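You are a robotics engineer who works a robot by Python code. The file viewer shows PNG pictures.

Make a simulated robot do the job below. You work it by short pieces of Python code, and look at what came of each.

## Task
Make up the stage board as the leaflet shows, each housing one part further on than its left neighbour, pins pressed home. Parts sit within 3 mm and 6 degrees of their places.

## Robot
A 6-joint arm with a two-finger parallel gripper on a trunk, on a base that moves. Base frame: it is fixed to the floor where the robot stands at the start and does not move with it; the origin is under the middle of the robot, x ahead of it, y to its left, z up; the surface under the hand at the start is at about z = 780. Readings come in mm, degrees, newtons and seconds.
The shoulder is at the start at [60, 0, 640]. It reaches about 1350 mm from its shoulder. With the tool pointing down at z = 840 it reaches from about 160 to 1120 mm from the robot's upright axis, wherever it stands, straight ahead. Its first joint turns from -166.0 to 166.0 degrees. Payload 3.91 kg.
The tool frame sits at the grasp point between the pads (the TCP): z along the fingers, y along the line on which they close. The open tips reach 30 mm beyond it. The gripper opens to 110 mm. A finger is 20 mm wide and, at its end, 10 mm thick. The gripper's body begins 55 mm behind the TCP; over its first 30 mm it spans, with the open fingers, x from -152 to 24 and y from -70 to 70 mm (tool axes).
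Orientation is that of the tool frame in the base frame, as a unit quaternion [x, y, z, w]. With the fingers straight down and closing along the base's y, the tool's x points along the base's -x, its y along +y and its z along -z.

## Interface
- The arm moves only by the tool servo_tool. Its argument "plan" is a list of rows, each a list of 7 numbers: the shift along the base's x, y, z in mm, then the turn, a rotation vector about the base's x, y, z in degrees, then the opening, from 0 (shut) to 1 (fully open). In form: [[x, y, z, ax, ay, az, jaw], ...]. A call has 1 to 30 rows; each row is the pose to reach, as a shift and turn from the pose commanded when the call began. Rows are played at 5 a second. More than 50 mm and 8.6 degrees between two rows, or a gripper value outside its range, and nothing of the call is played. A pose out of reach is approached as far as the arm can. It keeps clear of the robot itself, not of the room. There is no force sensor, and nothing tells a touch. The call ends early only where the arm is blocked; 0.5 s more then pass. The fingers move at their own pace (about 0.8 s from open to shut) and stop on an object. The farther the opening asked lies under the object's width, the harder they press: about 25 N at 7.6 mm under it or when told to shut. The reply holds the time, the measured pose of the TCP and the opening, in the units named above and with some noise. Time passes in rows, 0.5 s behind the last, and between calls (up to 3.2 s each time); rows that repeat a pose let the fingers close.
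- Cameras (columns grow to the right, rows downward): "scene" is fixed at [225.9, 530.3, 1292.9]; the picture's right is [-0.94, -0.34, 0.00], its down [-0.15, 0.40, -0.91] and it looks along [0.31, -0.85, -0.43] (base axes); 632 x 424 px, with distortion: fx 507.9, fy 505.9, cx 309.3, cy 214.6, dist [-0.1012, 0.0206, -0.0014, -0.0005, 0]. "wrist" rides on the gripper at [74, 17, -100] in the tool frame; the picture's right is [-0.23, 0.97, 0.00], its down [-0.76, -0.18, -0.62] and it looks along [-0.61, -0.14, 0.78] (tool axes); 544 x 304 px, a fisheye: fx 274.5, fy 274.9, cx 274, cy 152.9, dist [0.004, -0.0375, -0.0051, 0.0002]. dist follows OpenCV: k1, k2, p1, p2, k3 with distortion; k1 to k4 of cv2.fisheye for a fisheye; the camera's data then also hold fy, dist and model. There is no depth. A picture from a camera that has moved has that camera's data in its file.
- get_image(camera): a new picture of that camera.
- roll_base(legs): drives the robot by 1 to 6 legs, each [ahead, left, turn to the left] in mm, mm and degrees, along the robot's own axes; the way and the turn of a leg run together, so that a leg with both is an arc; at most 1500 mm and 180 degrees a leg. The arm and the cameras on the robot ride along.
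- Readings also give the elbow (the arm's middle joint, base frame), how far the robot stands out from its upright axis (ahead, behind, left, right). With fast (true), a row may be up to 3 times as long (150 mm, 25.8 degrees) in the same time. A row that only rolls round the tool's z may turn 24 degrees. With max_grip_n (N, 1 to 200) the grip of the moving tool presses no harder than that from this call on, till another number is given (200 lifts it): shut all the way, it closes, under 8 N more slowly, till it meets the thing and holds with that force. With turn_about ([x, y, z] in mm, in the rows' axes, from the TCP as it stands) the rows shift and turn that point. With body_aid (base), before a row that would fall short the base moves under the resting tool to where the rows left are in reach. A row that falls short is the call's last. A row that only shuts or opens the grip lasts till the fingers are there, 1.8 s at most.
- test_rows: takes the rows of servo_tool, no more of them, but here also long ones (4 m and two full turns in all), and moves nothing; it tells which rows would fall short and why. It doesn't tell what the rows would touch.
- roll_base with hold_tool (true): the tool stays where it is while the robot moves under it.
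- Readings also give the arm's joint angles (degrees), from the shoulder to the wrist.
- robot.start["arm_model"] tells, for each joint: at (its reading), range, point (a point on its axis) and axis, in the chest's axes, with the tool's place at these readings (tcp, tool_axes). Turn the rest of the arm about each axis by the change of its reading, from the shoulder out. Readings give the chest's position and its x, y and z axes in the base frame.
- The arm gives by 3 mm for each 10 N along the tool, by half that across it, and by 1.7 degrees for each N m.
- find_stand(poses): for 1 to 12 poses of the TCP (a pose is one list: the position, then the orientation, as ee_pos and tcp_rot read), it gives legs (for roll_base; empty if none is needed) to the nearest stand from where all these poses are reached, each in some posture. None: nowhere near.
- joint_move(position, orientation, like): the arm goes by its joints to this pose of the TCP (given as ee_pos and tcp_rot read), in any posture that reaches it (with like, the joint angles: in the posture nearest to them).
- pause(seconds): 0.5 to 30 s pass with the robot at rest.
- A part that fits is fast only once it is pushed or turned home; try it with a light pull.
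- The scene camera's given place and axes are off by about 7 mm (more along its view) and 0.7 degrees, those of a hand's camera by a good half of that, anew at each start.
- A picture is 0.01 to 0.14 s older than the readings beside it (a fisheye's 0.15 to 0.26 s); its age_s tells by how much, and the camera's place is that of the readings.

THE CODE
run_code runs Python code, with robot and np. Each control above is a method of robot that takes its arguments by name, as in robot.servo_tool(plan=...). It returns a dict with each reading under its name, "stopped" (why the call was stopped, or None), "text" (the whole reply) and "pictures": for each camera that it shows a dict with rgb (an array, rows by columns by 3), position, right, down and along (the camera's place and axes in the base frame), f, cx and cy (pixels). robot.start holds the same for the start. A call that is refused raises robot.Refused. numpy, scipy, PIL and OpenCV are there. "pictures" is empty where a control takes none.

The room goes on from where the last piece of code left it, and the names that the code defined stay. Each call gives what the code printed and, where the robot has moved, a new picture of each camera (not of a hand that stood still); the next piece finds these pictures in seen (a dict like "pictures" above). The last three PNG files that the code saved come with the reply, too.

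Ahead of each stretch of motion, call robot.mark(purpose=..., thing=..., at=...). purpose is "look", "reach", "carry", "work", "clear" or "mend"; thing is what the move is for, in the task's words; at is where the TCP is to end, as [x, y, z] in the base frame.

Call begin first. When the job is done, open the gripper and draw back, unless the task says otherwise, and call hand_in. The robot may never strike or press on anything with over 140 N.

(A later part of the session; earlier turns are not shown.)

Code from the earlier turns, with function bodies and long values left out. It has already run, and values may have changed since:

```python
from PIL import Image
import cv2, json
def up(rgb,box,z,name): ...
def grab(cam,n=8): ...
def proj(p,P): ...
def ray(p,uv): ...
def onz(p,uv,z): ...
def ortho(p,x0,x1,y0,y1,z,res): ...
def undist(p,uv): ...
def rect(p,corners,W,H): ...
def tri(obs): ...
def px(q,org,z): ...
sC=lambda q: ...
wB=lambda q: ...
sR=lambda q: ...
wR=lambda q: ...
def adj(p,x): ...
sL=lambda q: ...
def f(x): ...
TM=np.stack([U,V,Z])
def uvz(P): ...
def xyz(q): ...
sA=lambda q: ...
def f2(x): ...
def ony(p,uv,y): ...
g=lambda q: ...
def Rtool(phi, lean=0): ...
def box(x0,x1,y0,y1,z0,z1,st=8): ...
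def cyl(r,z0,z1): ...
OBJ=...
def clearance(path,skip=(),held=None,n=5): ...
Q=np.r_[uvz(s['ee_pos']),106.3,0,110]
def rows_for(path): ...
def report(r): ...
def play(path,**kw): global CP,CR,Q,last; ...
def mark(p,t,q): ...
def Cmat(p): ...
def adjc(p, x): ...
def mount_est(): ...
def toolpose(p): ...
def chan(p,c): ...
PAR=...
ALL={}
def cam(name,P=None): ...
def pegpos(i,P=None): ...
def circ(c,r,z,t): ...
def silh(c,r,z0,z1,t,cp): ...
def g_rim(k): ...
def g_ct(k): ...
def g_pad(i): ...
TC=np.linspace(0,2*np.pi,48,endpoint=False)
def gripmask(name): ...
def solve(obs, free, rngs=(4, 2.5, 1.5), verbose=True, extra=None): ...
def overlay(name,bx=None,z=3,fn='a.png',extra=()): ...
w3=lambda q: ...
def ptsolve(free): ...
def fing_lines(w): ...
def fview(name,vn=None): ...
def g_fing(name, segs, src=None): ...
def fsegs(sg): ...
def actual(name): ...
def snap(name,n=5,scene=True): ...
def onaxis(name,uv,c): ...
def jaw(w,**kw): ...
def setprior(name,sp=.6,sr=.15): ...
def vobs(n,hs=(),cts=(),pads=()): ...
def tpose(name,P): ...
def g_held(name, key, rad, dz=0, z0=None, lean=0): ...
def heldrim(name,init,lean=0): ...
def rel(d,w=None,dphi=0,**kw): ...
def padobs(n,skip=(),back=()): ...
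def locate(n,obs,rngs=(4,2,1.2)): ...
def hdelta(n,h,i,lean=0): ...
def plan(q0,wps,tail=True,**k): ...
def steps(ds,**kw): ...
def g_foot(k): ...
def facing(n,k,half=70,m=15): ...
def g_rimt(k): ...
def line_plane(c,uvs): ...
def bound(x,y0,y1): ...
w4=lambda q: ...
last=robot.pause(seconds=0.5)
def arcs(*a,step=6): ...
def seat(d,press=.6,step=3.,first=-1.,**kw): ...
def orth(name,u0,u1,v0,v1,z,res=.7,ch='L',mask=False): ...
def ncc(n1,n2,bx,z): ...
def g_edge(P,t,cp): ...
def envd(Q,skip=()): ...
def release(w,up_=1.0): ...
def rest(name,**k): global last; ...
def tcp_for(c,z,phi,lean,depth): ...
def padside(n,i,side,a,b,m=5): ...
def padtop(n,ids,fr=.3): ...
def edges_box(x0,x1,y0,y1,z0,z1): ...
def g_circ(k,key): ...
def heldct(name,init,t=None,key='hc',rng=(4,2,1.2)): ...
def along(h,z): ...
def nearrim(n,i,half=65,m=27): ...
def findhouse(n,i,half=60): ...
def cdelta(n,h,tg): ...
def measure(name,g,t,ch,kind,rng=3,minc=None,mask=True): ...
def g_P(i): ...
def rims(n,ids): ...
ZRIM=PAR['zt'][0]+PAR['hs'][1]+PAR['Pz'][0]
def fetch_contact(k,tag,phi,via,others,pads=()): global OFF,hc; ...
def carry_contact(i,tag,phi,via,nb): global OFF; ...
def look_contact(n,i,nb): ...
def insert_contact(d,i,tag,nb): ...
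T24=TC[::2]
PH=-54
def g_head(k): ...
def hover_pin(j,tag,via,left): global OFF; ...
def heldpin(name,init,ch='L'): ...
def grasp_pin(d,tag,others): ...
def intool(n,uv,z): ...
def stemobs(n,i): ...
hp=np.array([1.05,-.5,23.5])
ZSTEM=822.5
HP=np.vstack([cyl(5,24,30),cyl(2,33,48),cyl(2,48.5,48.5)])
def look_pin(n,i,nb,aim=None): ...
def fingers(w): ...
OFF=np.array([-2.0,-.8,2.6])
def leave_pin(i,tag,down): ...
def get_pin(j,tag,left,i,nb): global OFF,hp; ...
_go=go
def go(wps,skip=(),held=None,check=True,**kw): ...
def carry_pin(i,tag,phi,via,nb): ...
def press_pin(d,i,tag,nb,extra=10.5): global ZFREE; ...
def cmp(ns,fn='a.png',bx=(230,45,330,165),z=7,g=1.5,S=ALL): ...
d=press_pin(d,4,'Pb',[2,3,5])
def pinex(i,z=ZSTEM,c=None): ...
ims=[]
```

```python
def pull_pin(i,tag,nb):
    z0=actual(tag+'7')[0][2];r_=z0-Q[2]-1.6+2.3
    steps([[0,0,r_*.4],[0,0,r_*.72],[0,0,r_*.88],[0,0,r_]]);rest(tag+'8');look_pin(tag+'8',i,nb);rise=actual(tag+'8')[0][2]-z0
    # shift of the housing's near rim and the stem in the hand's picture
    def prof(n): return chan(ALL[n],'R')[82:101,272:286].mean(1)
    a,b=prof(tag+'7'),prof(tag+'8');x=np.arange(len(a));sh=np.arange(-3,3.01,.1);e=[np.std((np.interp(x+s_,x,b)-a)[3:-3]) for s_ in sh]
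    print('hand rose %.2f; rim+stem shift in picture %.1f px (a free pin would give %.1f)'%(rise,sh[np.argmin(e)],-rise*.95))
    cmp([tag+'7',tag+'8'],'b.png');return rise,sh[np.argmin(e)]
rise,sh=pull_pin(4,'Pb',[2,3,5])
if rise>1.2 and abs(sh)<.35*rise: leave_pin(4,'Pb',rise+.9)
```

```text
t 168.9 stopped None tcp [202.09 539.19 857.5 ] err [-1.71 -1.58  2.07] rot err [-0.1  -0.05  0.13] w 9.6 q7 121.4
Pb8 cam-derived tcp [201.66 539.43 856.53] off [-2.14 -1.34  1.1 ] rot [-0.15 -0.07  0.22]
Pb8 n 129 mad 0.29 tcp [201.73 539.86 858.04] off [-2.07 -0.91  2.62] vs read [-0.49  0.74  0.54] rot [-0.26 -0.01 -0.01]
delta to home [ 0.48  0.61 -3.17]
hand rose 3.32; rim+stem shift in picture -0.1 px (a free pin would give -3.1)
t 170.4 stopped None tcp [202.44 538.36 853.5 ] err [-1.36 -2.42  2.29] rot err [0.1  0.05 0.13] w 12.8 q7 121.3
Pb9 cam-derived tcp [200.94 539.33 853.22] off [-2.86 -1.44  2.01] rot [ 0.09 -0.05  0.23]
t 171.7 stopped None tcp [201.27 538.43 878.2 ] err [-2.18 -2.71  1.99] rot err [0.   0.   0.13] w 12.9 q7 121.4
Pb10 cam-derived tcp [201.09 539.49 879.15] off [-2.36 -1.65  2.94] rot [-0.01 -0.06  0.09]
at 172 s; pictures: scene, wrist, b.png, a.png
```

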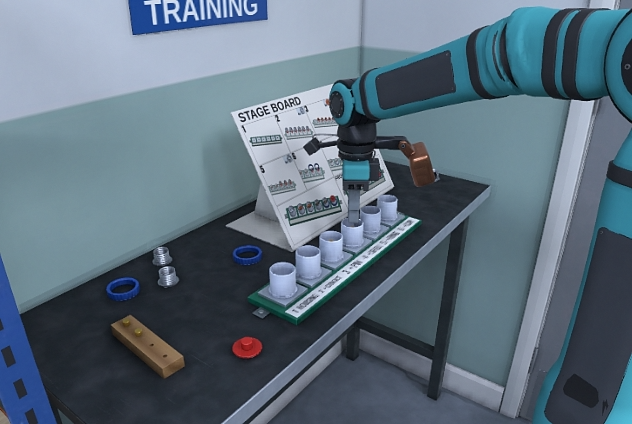

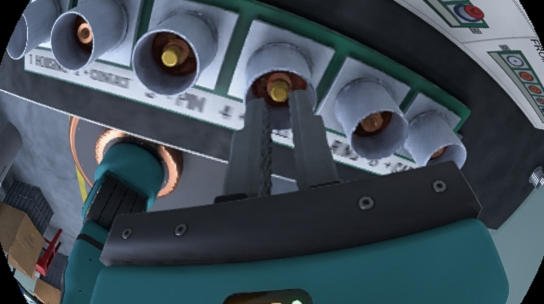

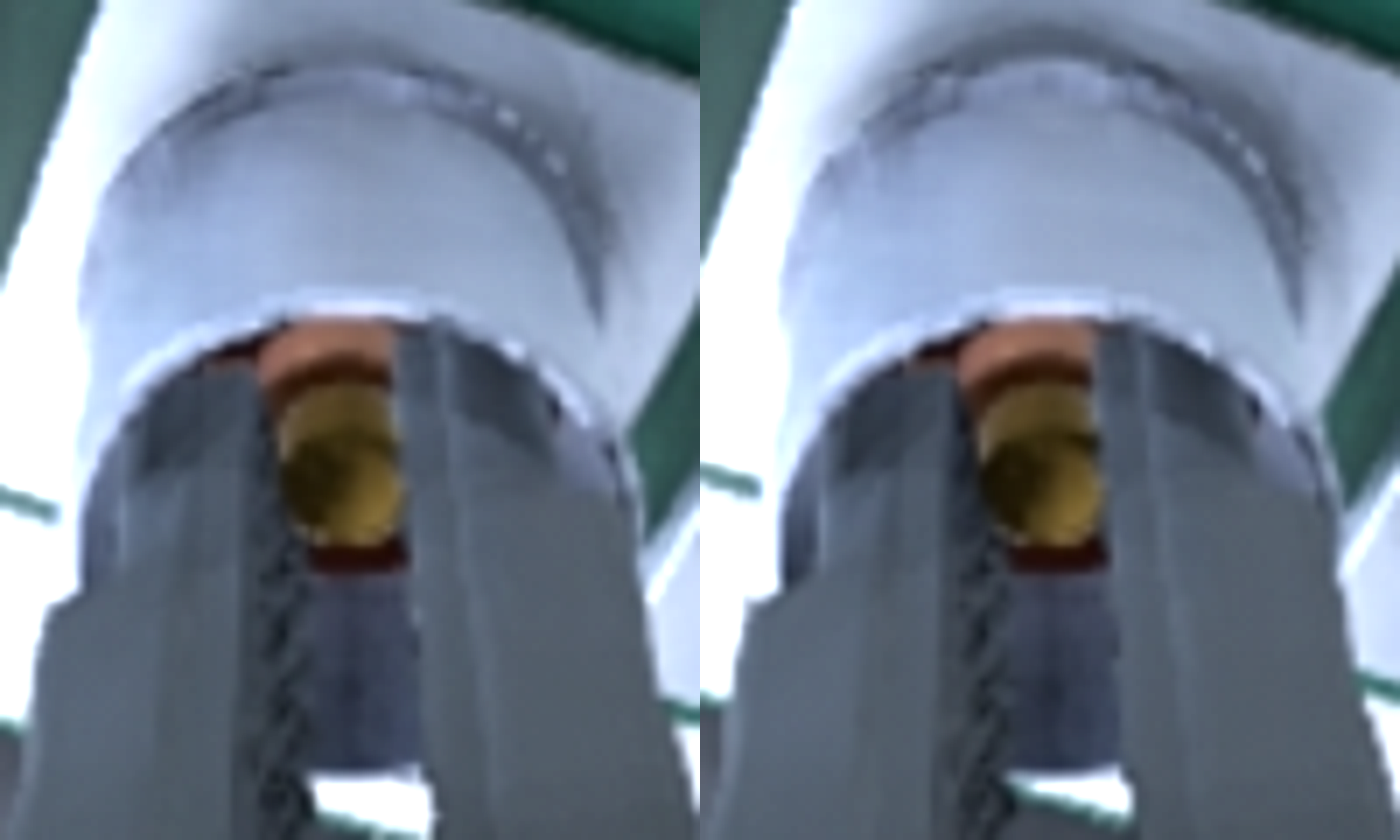

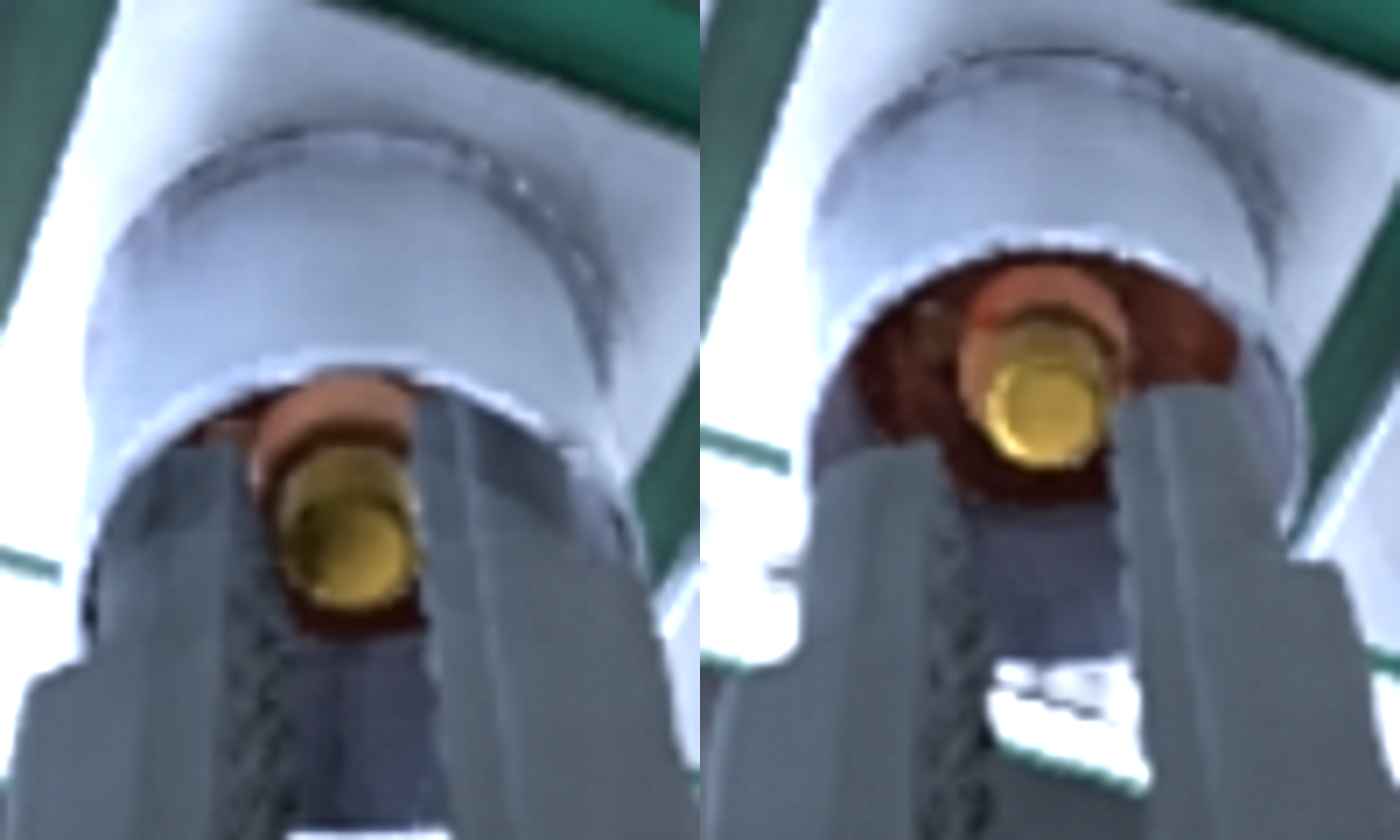

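```python
ZN=830.1
d=get_pin(2,'Pc',[1,2],5,[3,4,6])
```

```text
15 rows; clear [((10.0, 14), ('fing', 'block')), ((17.8, 0), ('fing', 'P4')), ((20.8, 4), ('fing', 'P2'))]
t 175.7 stopped None tcp [-240.95  636.56  847.1 ] err [-1.75 -1.87  1.8 ] rot err [-0.31  0.1  -0.25] w 21.6 q7 165.1
Pc1 cam-derived tcp [-241.25  636.41  846.59] off [-2.06 -2.02  1.29] rot [-0.23  0.21 -0.17]
Pc1 n 40 mad 0.36 tcp [-239.9   636.62  847.23] off [-0.71 -1.81  1.93] vs read [1.01 0.15 0.03] rot [-0.28  0.07 -0.18]
to grasp [ -1.24   1.88 -17.13]
t 177.3 stopped None tcp [-240.94  639.38  829.4 ] err [-0.75 -0.56  1.23] rot err [-0.31  0.1  -0.25] w 21.6 q7 165.2
t 177.9 stopped None tcp [-240.68  639.56  829.4 ] err [-0.49 -0.38  1.23] rot err [-0.31  0.1  -0.25] w 9.7 q7 165.2
Pc2 cam-derived tcp [-240.66  638.16  829.2 ] off [-0.47 -1.77  1.04] rot [-0.17  0.04 -0.21]
Pc2 n 11 mad 0.33 tcp [-239.74  638.5   829.58] off [ 0.45 -1.43  1.41] vs read [ 0.94 -1.06  0.18] rot [-0.27  0.01 -0.22]
head top z in tool 23.178763034415738
Pc2 held head in tool [ 0.69 -0.85 23.2 ] n 15 mad 0.29
21 [((14.0, 13), ('held', 'P4')), ((14.5, 11), ('held', 'P3')), ((15.3, 9), ('held', 'P2'))]
t 183.2 stopped None tcp [274.47 541.08 875.3 ] err [-2.36 -0.82  1.7 ] rot err [-0.15  0.31  0.02] w 9.7 q7 114.7
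Pc4 cam-derived tcp [275.15 541.4  876.67] off [-1.68 -0.51  3.07] rot [-0.1   0.36 -0.01]
Pc4 n 174 mad 0.30 tcp [274.29 540.67 875.58] off [-2.54 -1.24  1.98] vs read [-0.99  0.91  0.18] rot [-0.2   0.51 -0.3 ]
delta to home [  0.81   0.24 -22.91]
at 184 s; pictures: scene, wrist, b.png, a.png
```

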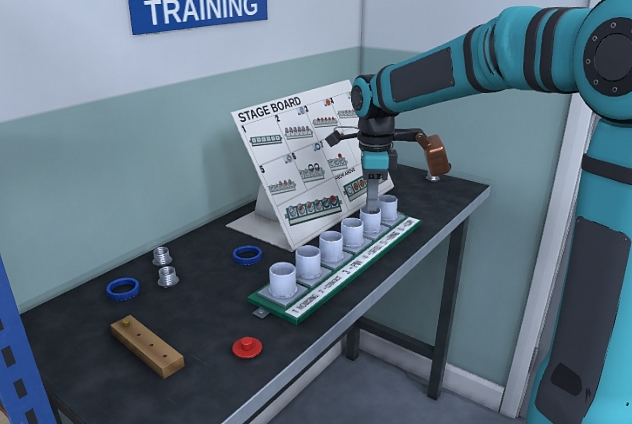

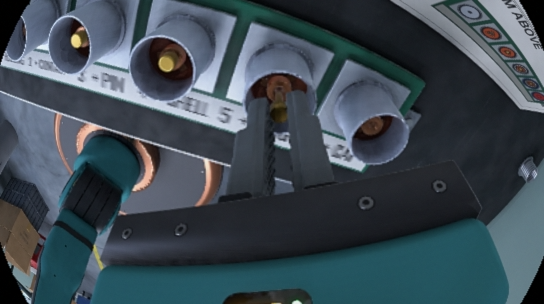

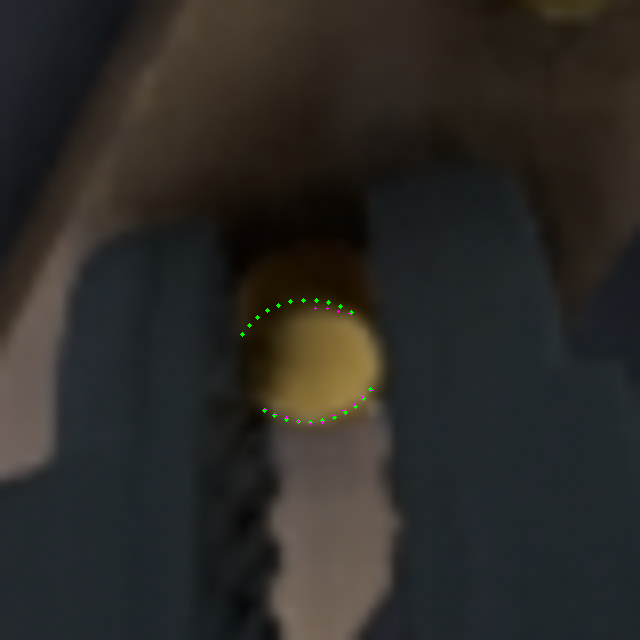

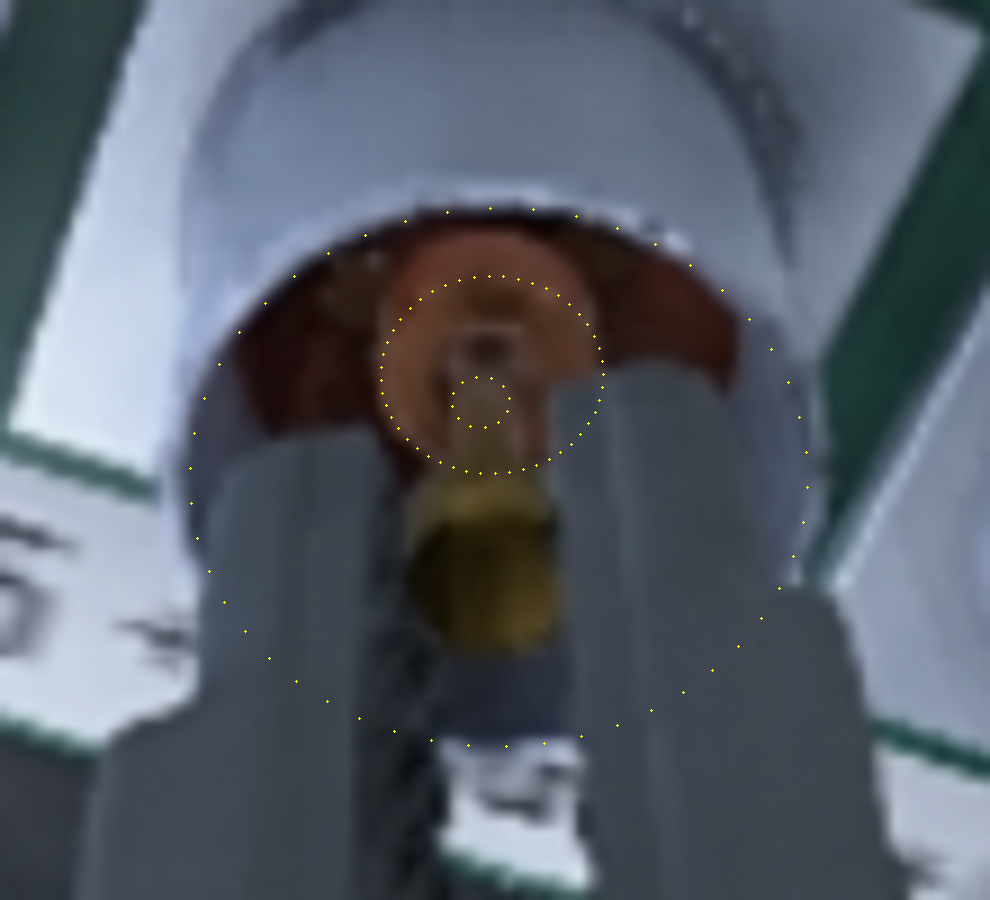

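```python
d=press_pin(d,5,'Pc',[3,4,6]);cmp(['Pa7','Pc7'],'c.png',bx=(250,75,310,140),z=10,g=2)
zt_=actual('Pc7')[0][2]
if zt_<855.3:
    rise,sh=pull_pin(5,'Pc',[3,4,6])
    if rise>1.2 and abs(sh)<.35*rise: leave_pin(5,'Pc',rise+.9)
```

```text
t 186.0 stopped None tcp [275.46 540.54 853.1 ] err [-1.93 -1.53 11.51] rot err [0.01 0.26 0.02] w 9.8 q7 114.6
Pc7 cam-derived tcp [274.92 541.54 853.91] off [-2.47 -0.53 12.32] rot [ 0.01  0.18 -0.04]
Pc7 n 139 mad 0.38 tcp [274.74 541.01 853.73] off [-2.65 -1.06 12.14] vs read [-0.72  0.47  0.63] rot [-0.1   0.42 -0.31]
delta to home [ 0.28 -0.19 -1.05]
Pc7 held head in tool [ 0.1  -0.86 23.17] n 11 mad 0.32
t 187.7 stopped None tcp [276.69 539.54 855.9 ] err [-0.7  -2.53  1.47] rot err [-0.04  0.36  0.02] w 9.8 q7 114.6
Pc8 cam-derived tcp [275.61 540.77 856.86] off [-1.78 -1.3   2.43] rot [-0.18  0.39 -0.12]
Pc8 n 131 mad 0.37 tcp [275.34 540.91 856.92] off [-2.05 -1.16  2.49] vs read [-1.32  1.27  0.92] rot [-0.22  0.41 -0.32]
delta to home [-0.32  0.01 -4.24]
hand rose 3.19; rim+stem shift in picture 0.1 px (a free pin would give -3.0)
t 189.2 stopped None tcp [275.39 541.14 853.9 ] err [-2.   -0.93  3.57] rot err [-0.15  0.06  0.02] w 12.9 q7 114.7
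Pc9 cam-derived tcp [275.14 541.2  854.33] off [-2.25 -0.87  4.  ] rot [-0.14  0.11 -0.06]
t 190.4 stopped None tcp [275.94 541.41 877.9 ] err [-1.19 -0.91  2.57] rot err [-0.05  0.1   0.02] w 13.0 q7 114.7
Pc10 cam-derived tcp [274.31 540.29 877.98] off [-2.82 -2.03  2.65] rot [-0.12  0.17 -0.02]
at 190 s; pictures: scene, wrist, c.png, b.png, a.png
```

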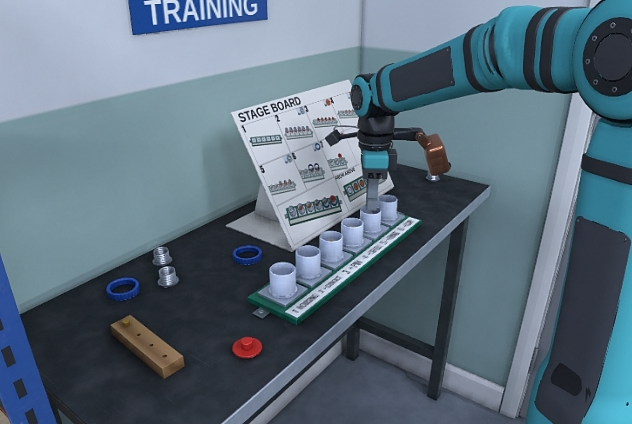

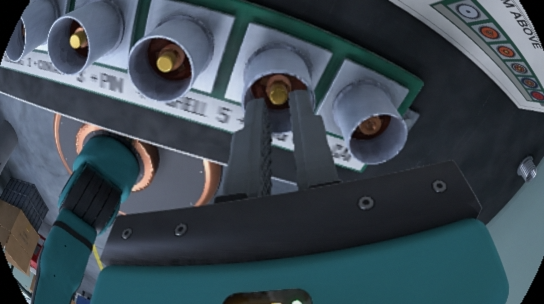

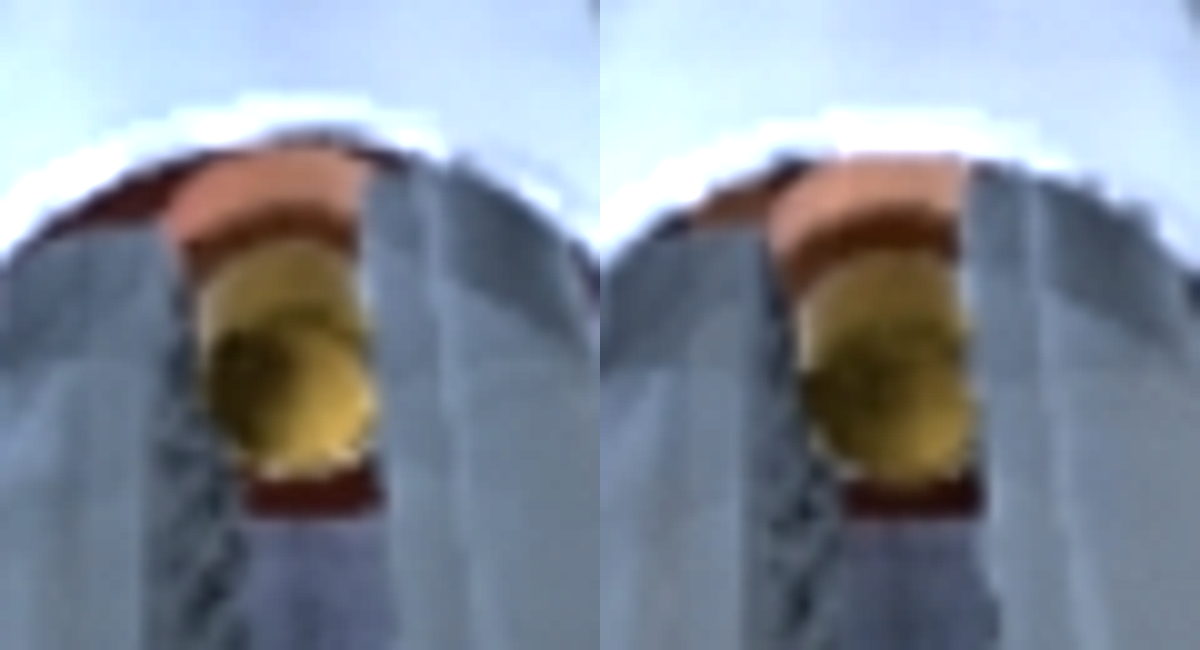

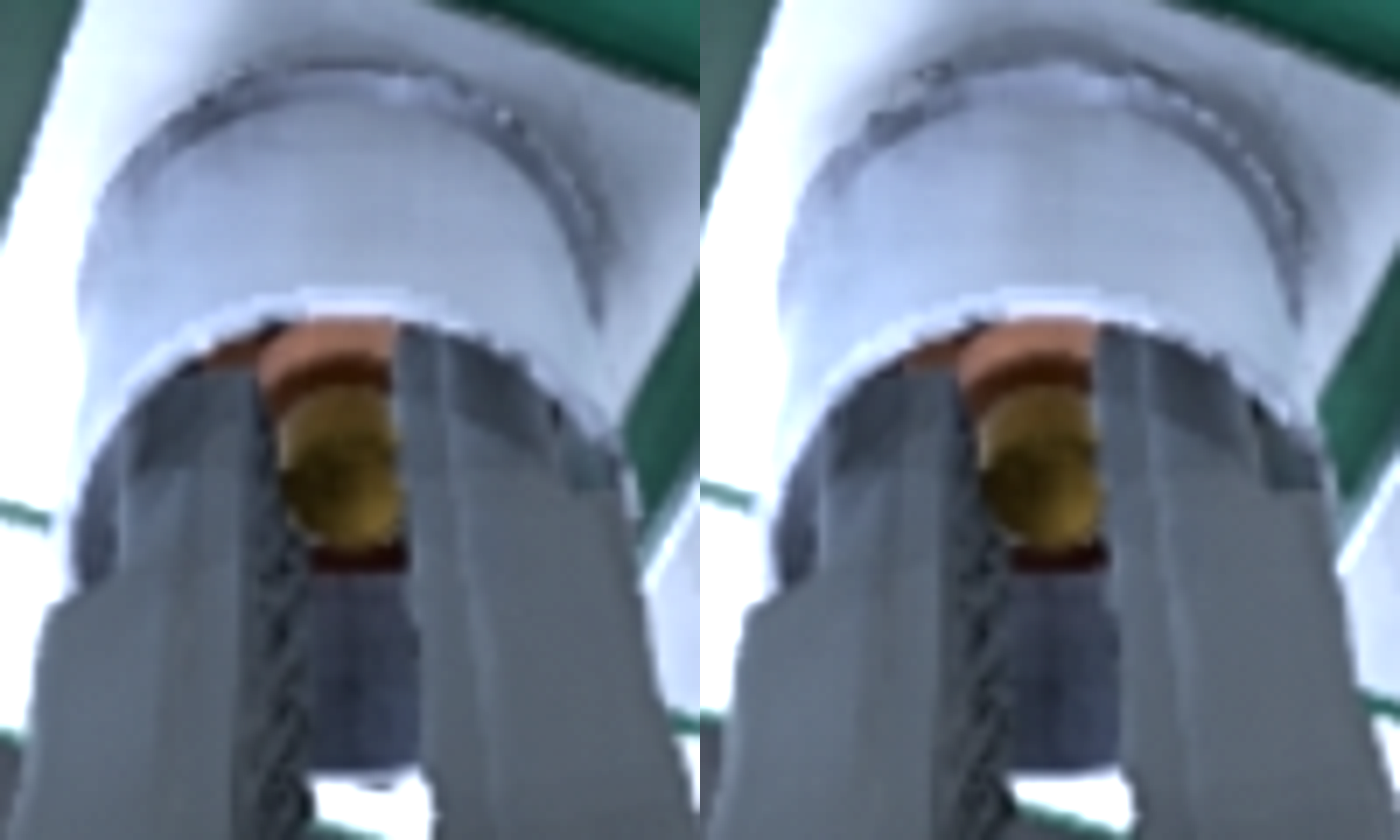

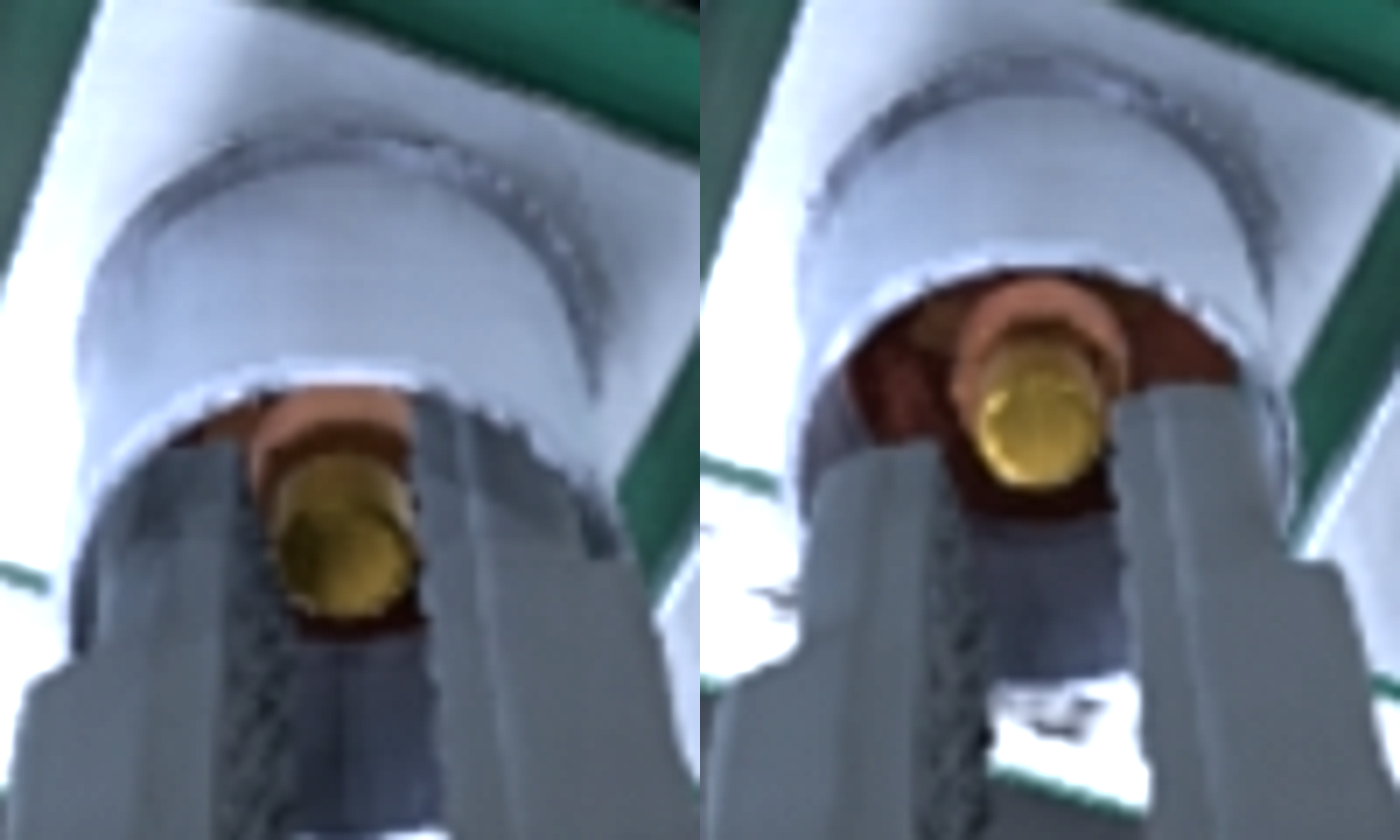

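```python
d=get_pin(1,'Pd',[1],6,[3,4,5])
```

```text
17 rows; clear [((10.0, 16), ('fing', 'block')), ((17.2, 0), ('fing', 'P5')), ((21.3, 4), ('fing', 'P3'))]
t 195.1 stopped None tcp [-236.47  672.56  846.7 ] err [-0.41 -0.62  1.4 ] rot err [-0.2   0.16  0.11] w 22.0 q7 163.5
Pd1 cam-derived tcp [-237.63  672.09  846.8 ] off [-1.56 -1.1   1.5 ] rot [-0.23 -0.02  0.06]
Pd1 n 24 mad 0.28 tcp [-236.13  672.35  847.21] off [-0.06 -0.83  1.91] vs read [ 0.47 -0.28  0.51] rot [-0.24 -0.01  0.12]
to grasp [ -1.92   0.88 -17.11]
t 196.5 stopped None tcp [-240.24  672.61  830.2 ] err [-2.64 -1.28  2.01] rot err [-0.2   0.16  0.11] w 22.0 q7 163.8
t 197.1 stopped None tcp [-239.73  672.65  830.2 ] err [-2.13 -1.24  2.01] rot err [-0.2   0.16  0.11] w 9.7 q7 163.7
Pd2 cam-derived tcp [-239.54  673.44  828.98] off [-1.94 -0.45  0.79] rot [-0.23  0.01  0.14]
head top z in tool 23.191245841148884
Pd2 held head in tool [-0.22 -0.73 23.2 ] n 14 mad 0.17
23 [((13.9, 15), ('held', 'P5')), ((14.3, 13), ('held', 'P4')), ((16.0, 11), ('held', 'P3'))]
t 202.9 stopped None tcp [343.98 541.72 875.7 ] err [-3.55 -0.5   2.1 ] rot err [-0.2   0.16  0.13] w 9.7 q7 109.0
Pd4 cam-derived tcp [344.18 541.66 875.28] off [-3.36 -0.56  1.68] rot [-0.16  0.06  0.18]
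Pd4 n 129 mad 0.21 tcp [343.92 542.09 876.27] off [-3.62 -0.14  2.67] vs read [-0.16  0.34  0.67] rot [-0.24  0.02 -0.02]
delta to home [  2.03  -0.7  -23.58]
at 203 s; pictures: scene, wrist, b.png, a.png
```

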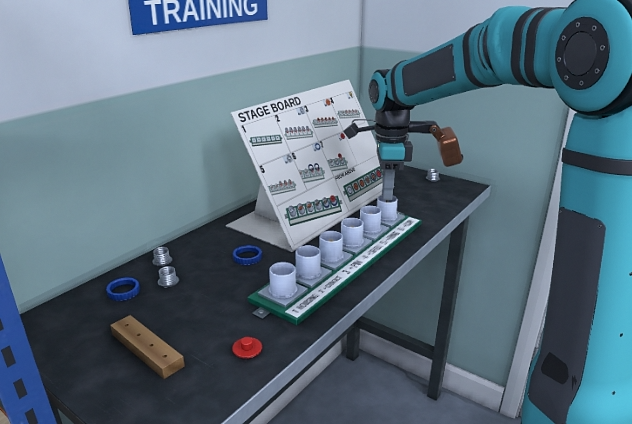

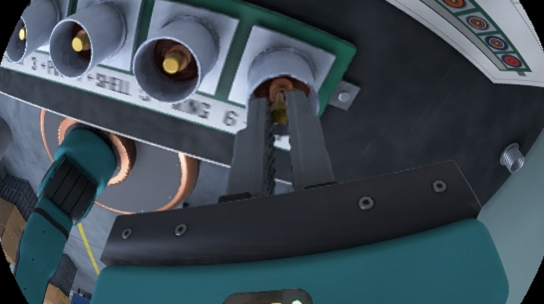

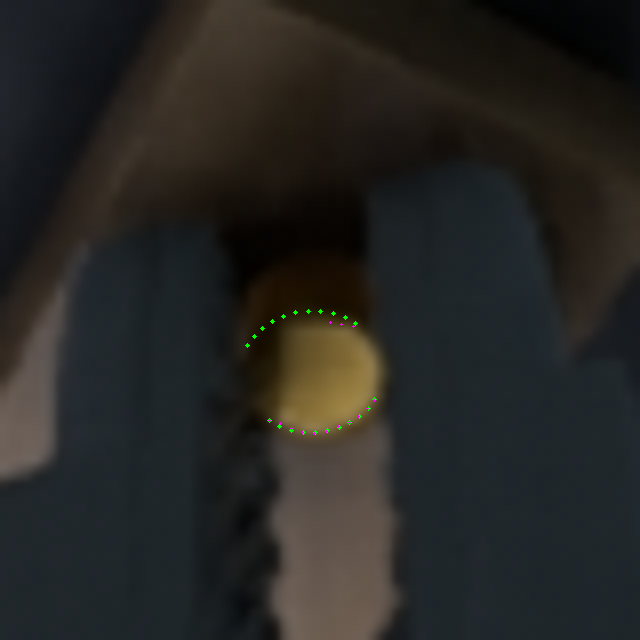

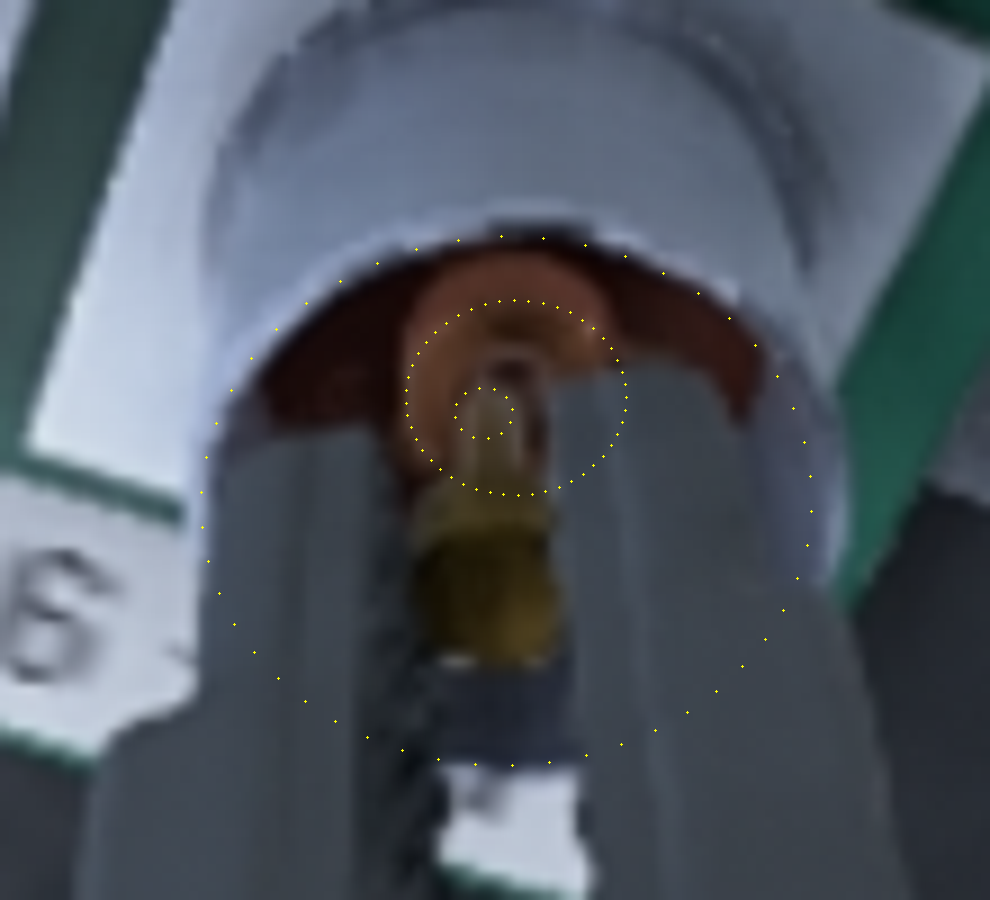

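```python
dd=d.copy();dd[:2]*=1.15
d=press_pin(dd,6,'Pd',[3,4,5]);print(actual('Pd7')[0])
```

```text
t 205.7 stopped None tcp [346.39 539.92 853.8 ] err [-2.79 -1.74 12.88] rot err [0.06 0.15 0.13] w 9.7 q7 108.7
Pd7 cam-derived tcp [345.93 540.63 851.64] off [-3.24 -1.03 10.72] rot [0.04 0.05 0.09]
Pd7 n 115 mad 0.27 tcp [346.3  540.83 854.37] off [-2.88 -0.82 13.45] vs read [-0.06  0.82  0.57] rot [-0.03 -0.04 -0.07]
delta to home [-0.39  0.4  -1.68]
Pd7 held head in tool [-0.53 -1.08 23.2 ] n 13 mad 0.39
[346.3  540.83 854.37]
at 206 s; pictures: scene, wrist
```

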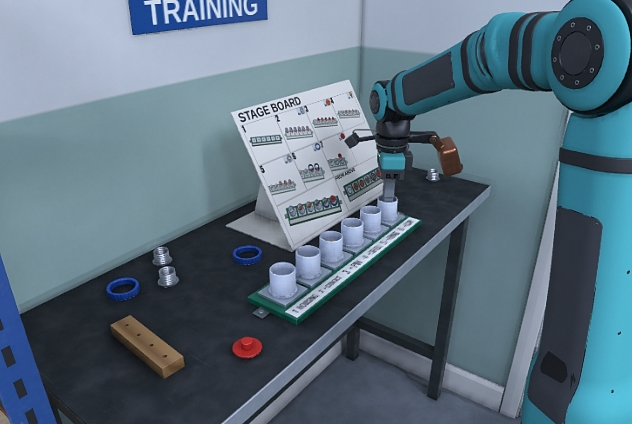

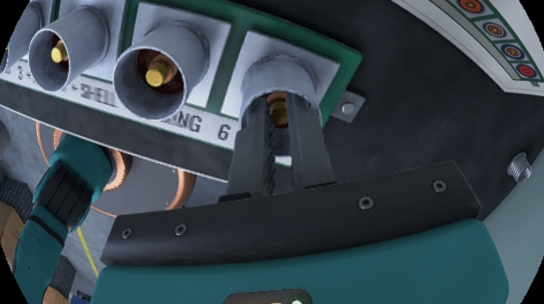

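```python
rise,sh=pull_pin(6,'Pd',[3,4,5])
if rise>1.2 and abs(sh)<.35*rise: leave_pin(6,'Pd',rise+.9)
```

```text
t 207.4 stopped None tcp [348.04 541.03 855.7 ] err [-1.13 -0.63  0.63] rot err [-0.2   0.16  0.13] w 9.7 q7 108.7
Pd8 cam-derived tcp [346.16 540.5  855.25] off [-3.01 -1.16  0.18] rot [-0.17  0.17  0.16]
Pd8 n 106 mad 0.25 tcp [346.58 540.68 856.74] off [-2.59 -0.97  1.67] vs read [-1.46 -0.35  0.84] rot [-0.3   0.07  0.  ]
delta to home [-0.59  0.75 -4.05]
hand rose 2.37; rim+stem shift in picture 0.3 px (a free pin would give -2.3)
t 208.8 stopped None tcp [347.39 539.69 853.3 ] err [-1.78 -1.97  1.5 ] rot err [-0.3   0.37  0.13] w 12.5 q7 108.6
Pd9 cam-derived tcp [346.61 539.79 853.16] off [-2.56 -1.87  1.36] rot [-0.17  0.36  0.19]
t 210.0 stopped None tcp [346.14 539.33 878.3 ] err [-3.18 -1.97  1.5 ] rot err [-0.25  0.26  0.13] w 12.5 q7 108.6
Pd10 cam-derived tcp [346.79 539.61 878.19] off [-2.52 -1.69  1.39] rot [-0.14  0.21  0.16]
at 210 s; pictures: scene, wrist, b.png, a.png
```

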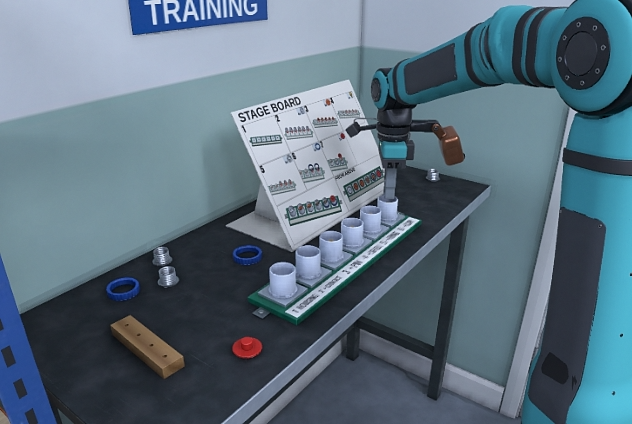

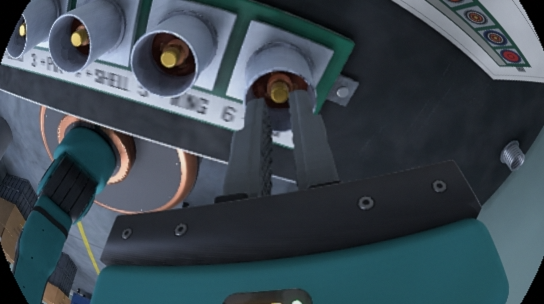

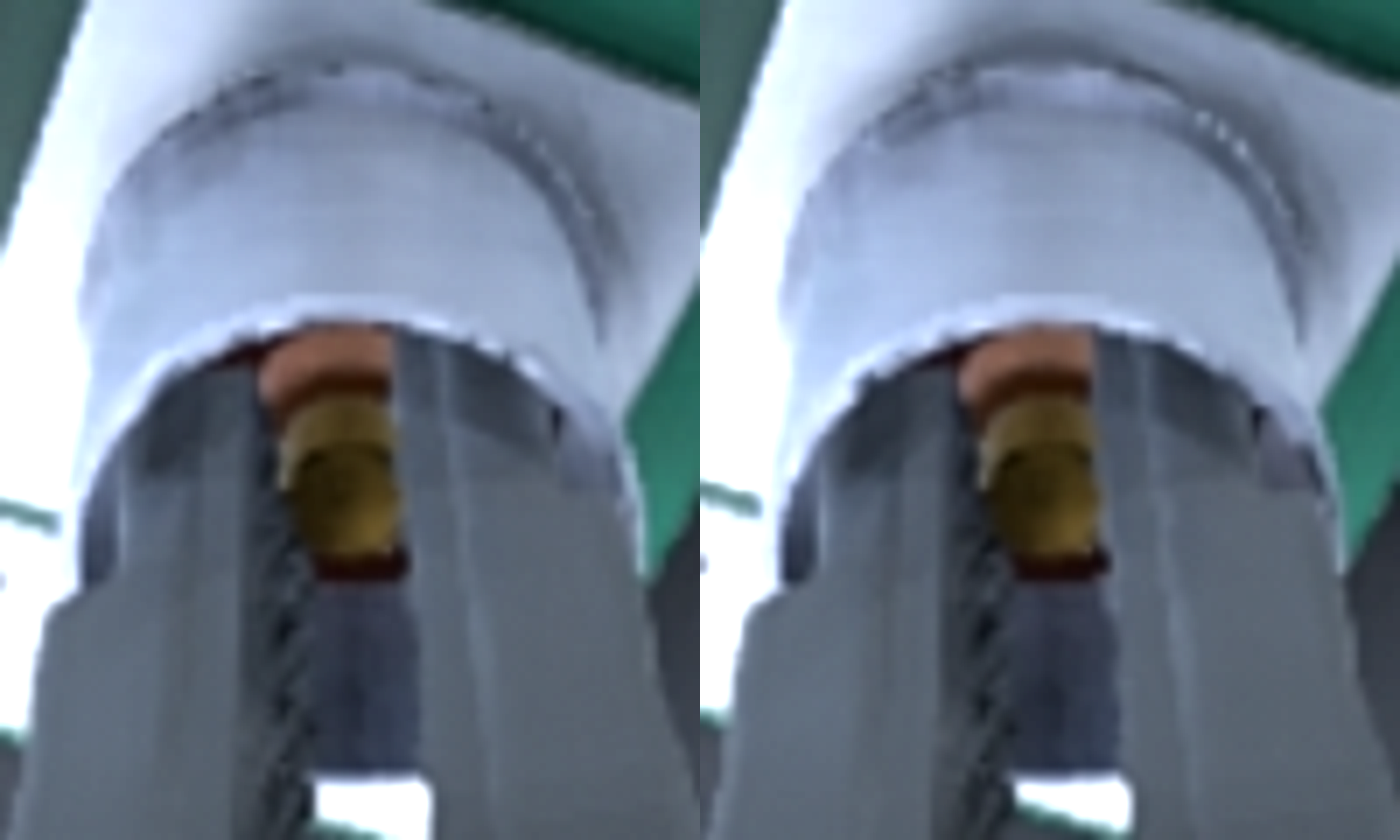

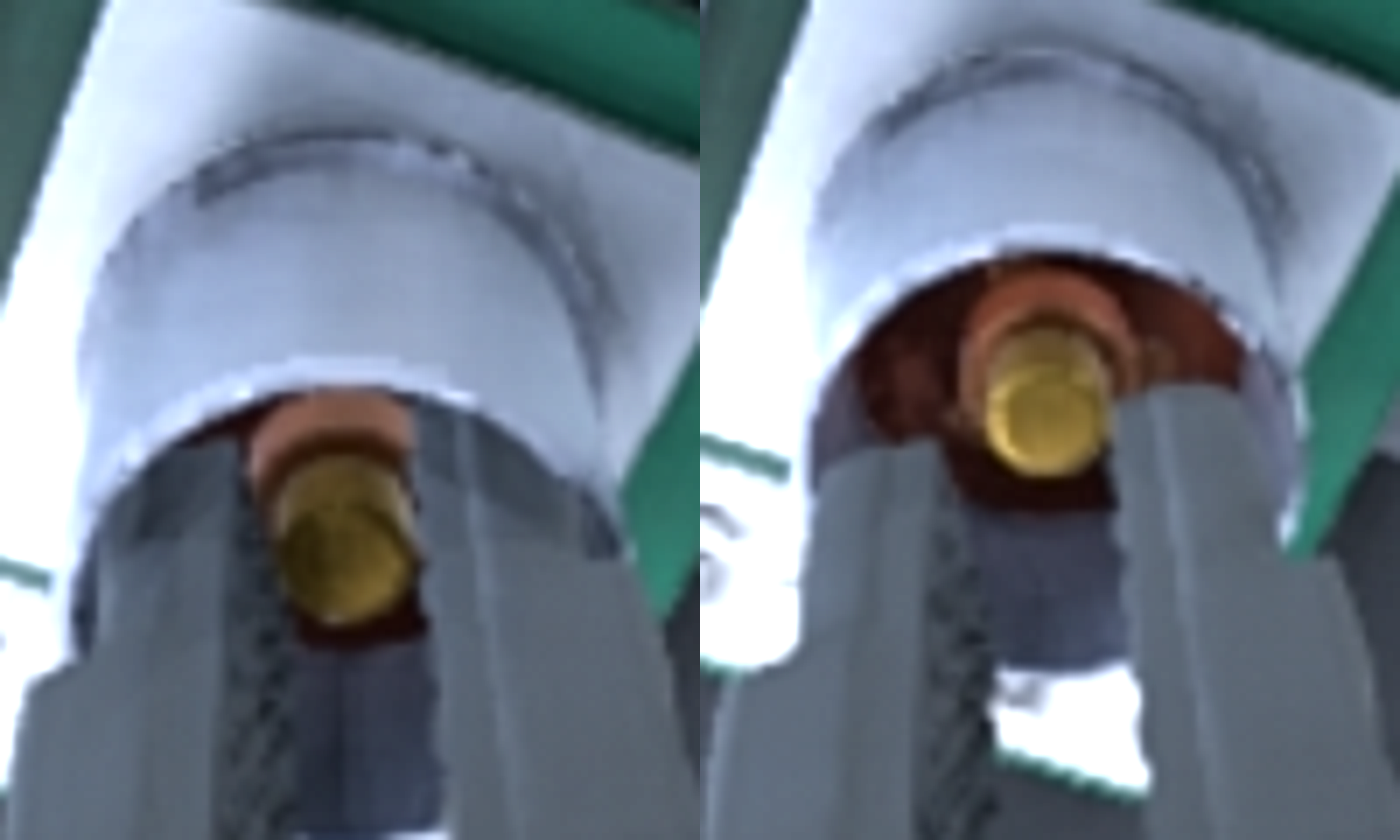

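```python
def crops(ns,X,half=25,z=8,fn='a.png',g=1.0,cols=4):
    ims=[]
    for n in ns:
        c=proj(cam(n),xyz(np.array(X,float))[None])[0];x,y=int(round(c[0])),int(round(c[1]))
        im=np.array(Image.fromarray(ALL[n]['rgb']).crop((x-half,y-half,x+half,y+half)).resize((2*half*z,2*half*z),Image.BICUBIC)).astype(float)*g
        im=np.ascontiguousarray(im.clip(0,255).astype(np.uint8));cv2.putText(im,'%s %d,%d'%(n,x-half,y-half),(4,16),0,.55,(255,255,0),1);ims.append(im)
    while len(ims)%cols and len(ims)>cols: ims.append(ims[0]*0)
    Image.fromarray(np.vstack([np.hstack(ims[i:i+cols]) for i in range(0,len(ims),cols)])).save(fn)
def best(X,k=8):
    r=[]
    for n,p in ALL.items():
        if p['model']!='fisheye':continue
        c=cam(n);uv=proj(c,xyz(np.array(X,float))[None])[0];D=xyz(np.array(X,float))-c['position']
        if D@c['along']>0 and 25<uv[0]<520 and 12<uv[1]<290: r.append((round(np.linalg.norm(D)),n,tuple(np.round(uv))))
    return sorted(r)[:k]
for k in ['s1','s2','s3','r1','r2','cap']: print(k,[(a,b,tuple(map(int,c))) for a,b,c in best([*OBJ[k][:2],793],14)])
```

```text
s1 [(161, 'N2', (443, 44)), (178, 'N1', (425, 33)), (180, 'B1', (442, 76)), (180, 'B2', (441, 76)), (231, 'C2', (338, 211)), (242, 'W3', (409, 41)), (254, 'C1', (329, 173)), (256, 'O2', (515, 141)), (267, 'O1', (503, 124)), (313, 'D1', (334, 287)), (345, 'W2', (381, 132)), (385, 'Pd7', (519, 168)), (385, 'Pd8', (519, 168)), (395, 'Pd10', (511, 157))]
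s2 [(155, 'M2', (415, 56)), (163, 'E2', (179, 80)), (173, 'M1', (402, 44)), (196, 'E1', (194, 61)), (222, 'Pd2', (488, 101)), (224, 'Pc2', (510, 65)), (231, 'Pd1', (474, 87)), (233, 'F2', (122, 209)), (236, 'Pc1', (498, 54)), (247, 'Pb1', (514, 26)), (260, 'F1', (144, 152)), (829, 'W0', (464, 180))]
s3 [(192, 'F2', (136, 120)), (232, 'F1', (166, 70)), (842, 'W0', (444, 197))]
r1 [(213, 'F2', (324, 260)), (220, 'K2', (476, 140)), (221, 'E2', (384, 183)), (235, 'K1', (462, 121)), (238, 'F1', (321, 197)), (246, 'E1', (370, 155)), (280, 'M2', (499, 177)), (291, 'M1', (490, 163)), (359, 'Pd2', (513, 193)), (364, 'Pd1', (506, 181)), (704, 'W0', (430, 165))]
r2 [(272, 'F2', (55, 166)), (298, 'F1', (82, 118)), (899, 'W0', (473, 190))]
cap [(228, 'E4', (96, 115)), (230, 'L2', (257, 230)), (237, 'E3', (102, 112)), (238, 'Pa2', (351, 209)), (243, 'L1', (259, 212)), (251, 'Pa1', (347, 194)), (258, 'Pa3', (347, 183)), (259, 'Pb2', (328, 229)), (268, 'Pb1', (328, 216)), (272, 'K2', (169, 243)), (282, 'Pc2', (307, 248)), (284, 'K5', (50, 74)), (284, 'K6', (49, 75)), (285, 'K1', (175, 222))]
at 210 s; pictures: none, as the robot has not moved
```

```python
crops(['N2','N1','B1','C2','W3','C1'],[659,569,793],half=32,z=7,fn='a.png',cols=3)
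crops(['M2','E2','E1','F2','F1','Pd2'],[-102,743,793],half=32,z=7,fn='b.png',cols=3)
Image.fromarray(ALL['SPd10']['rgb']).crop((225,70,395,260)).resize((170*7,190*7),Image.LANCZOS).save('c.png')
```

```text
at 210 s; pictures: a.png, b.png, c.png
```

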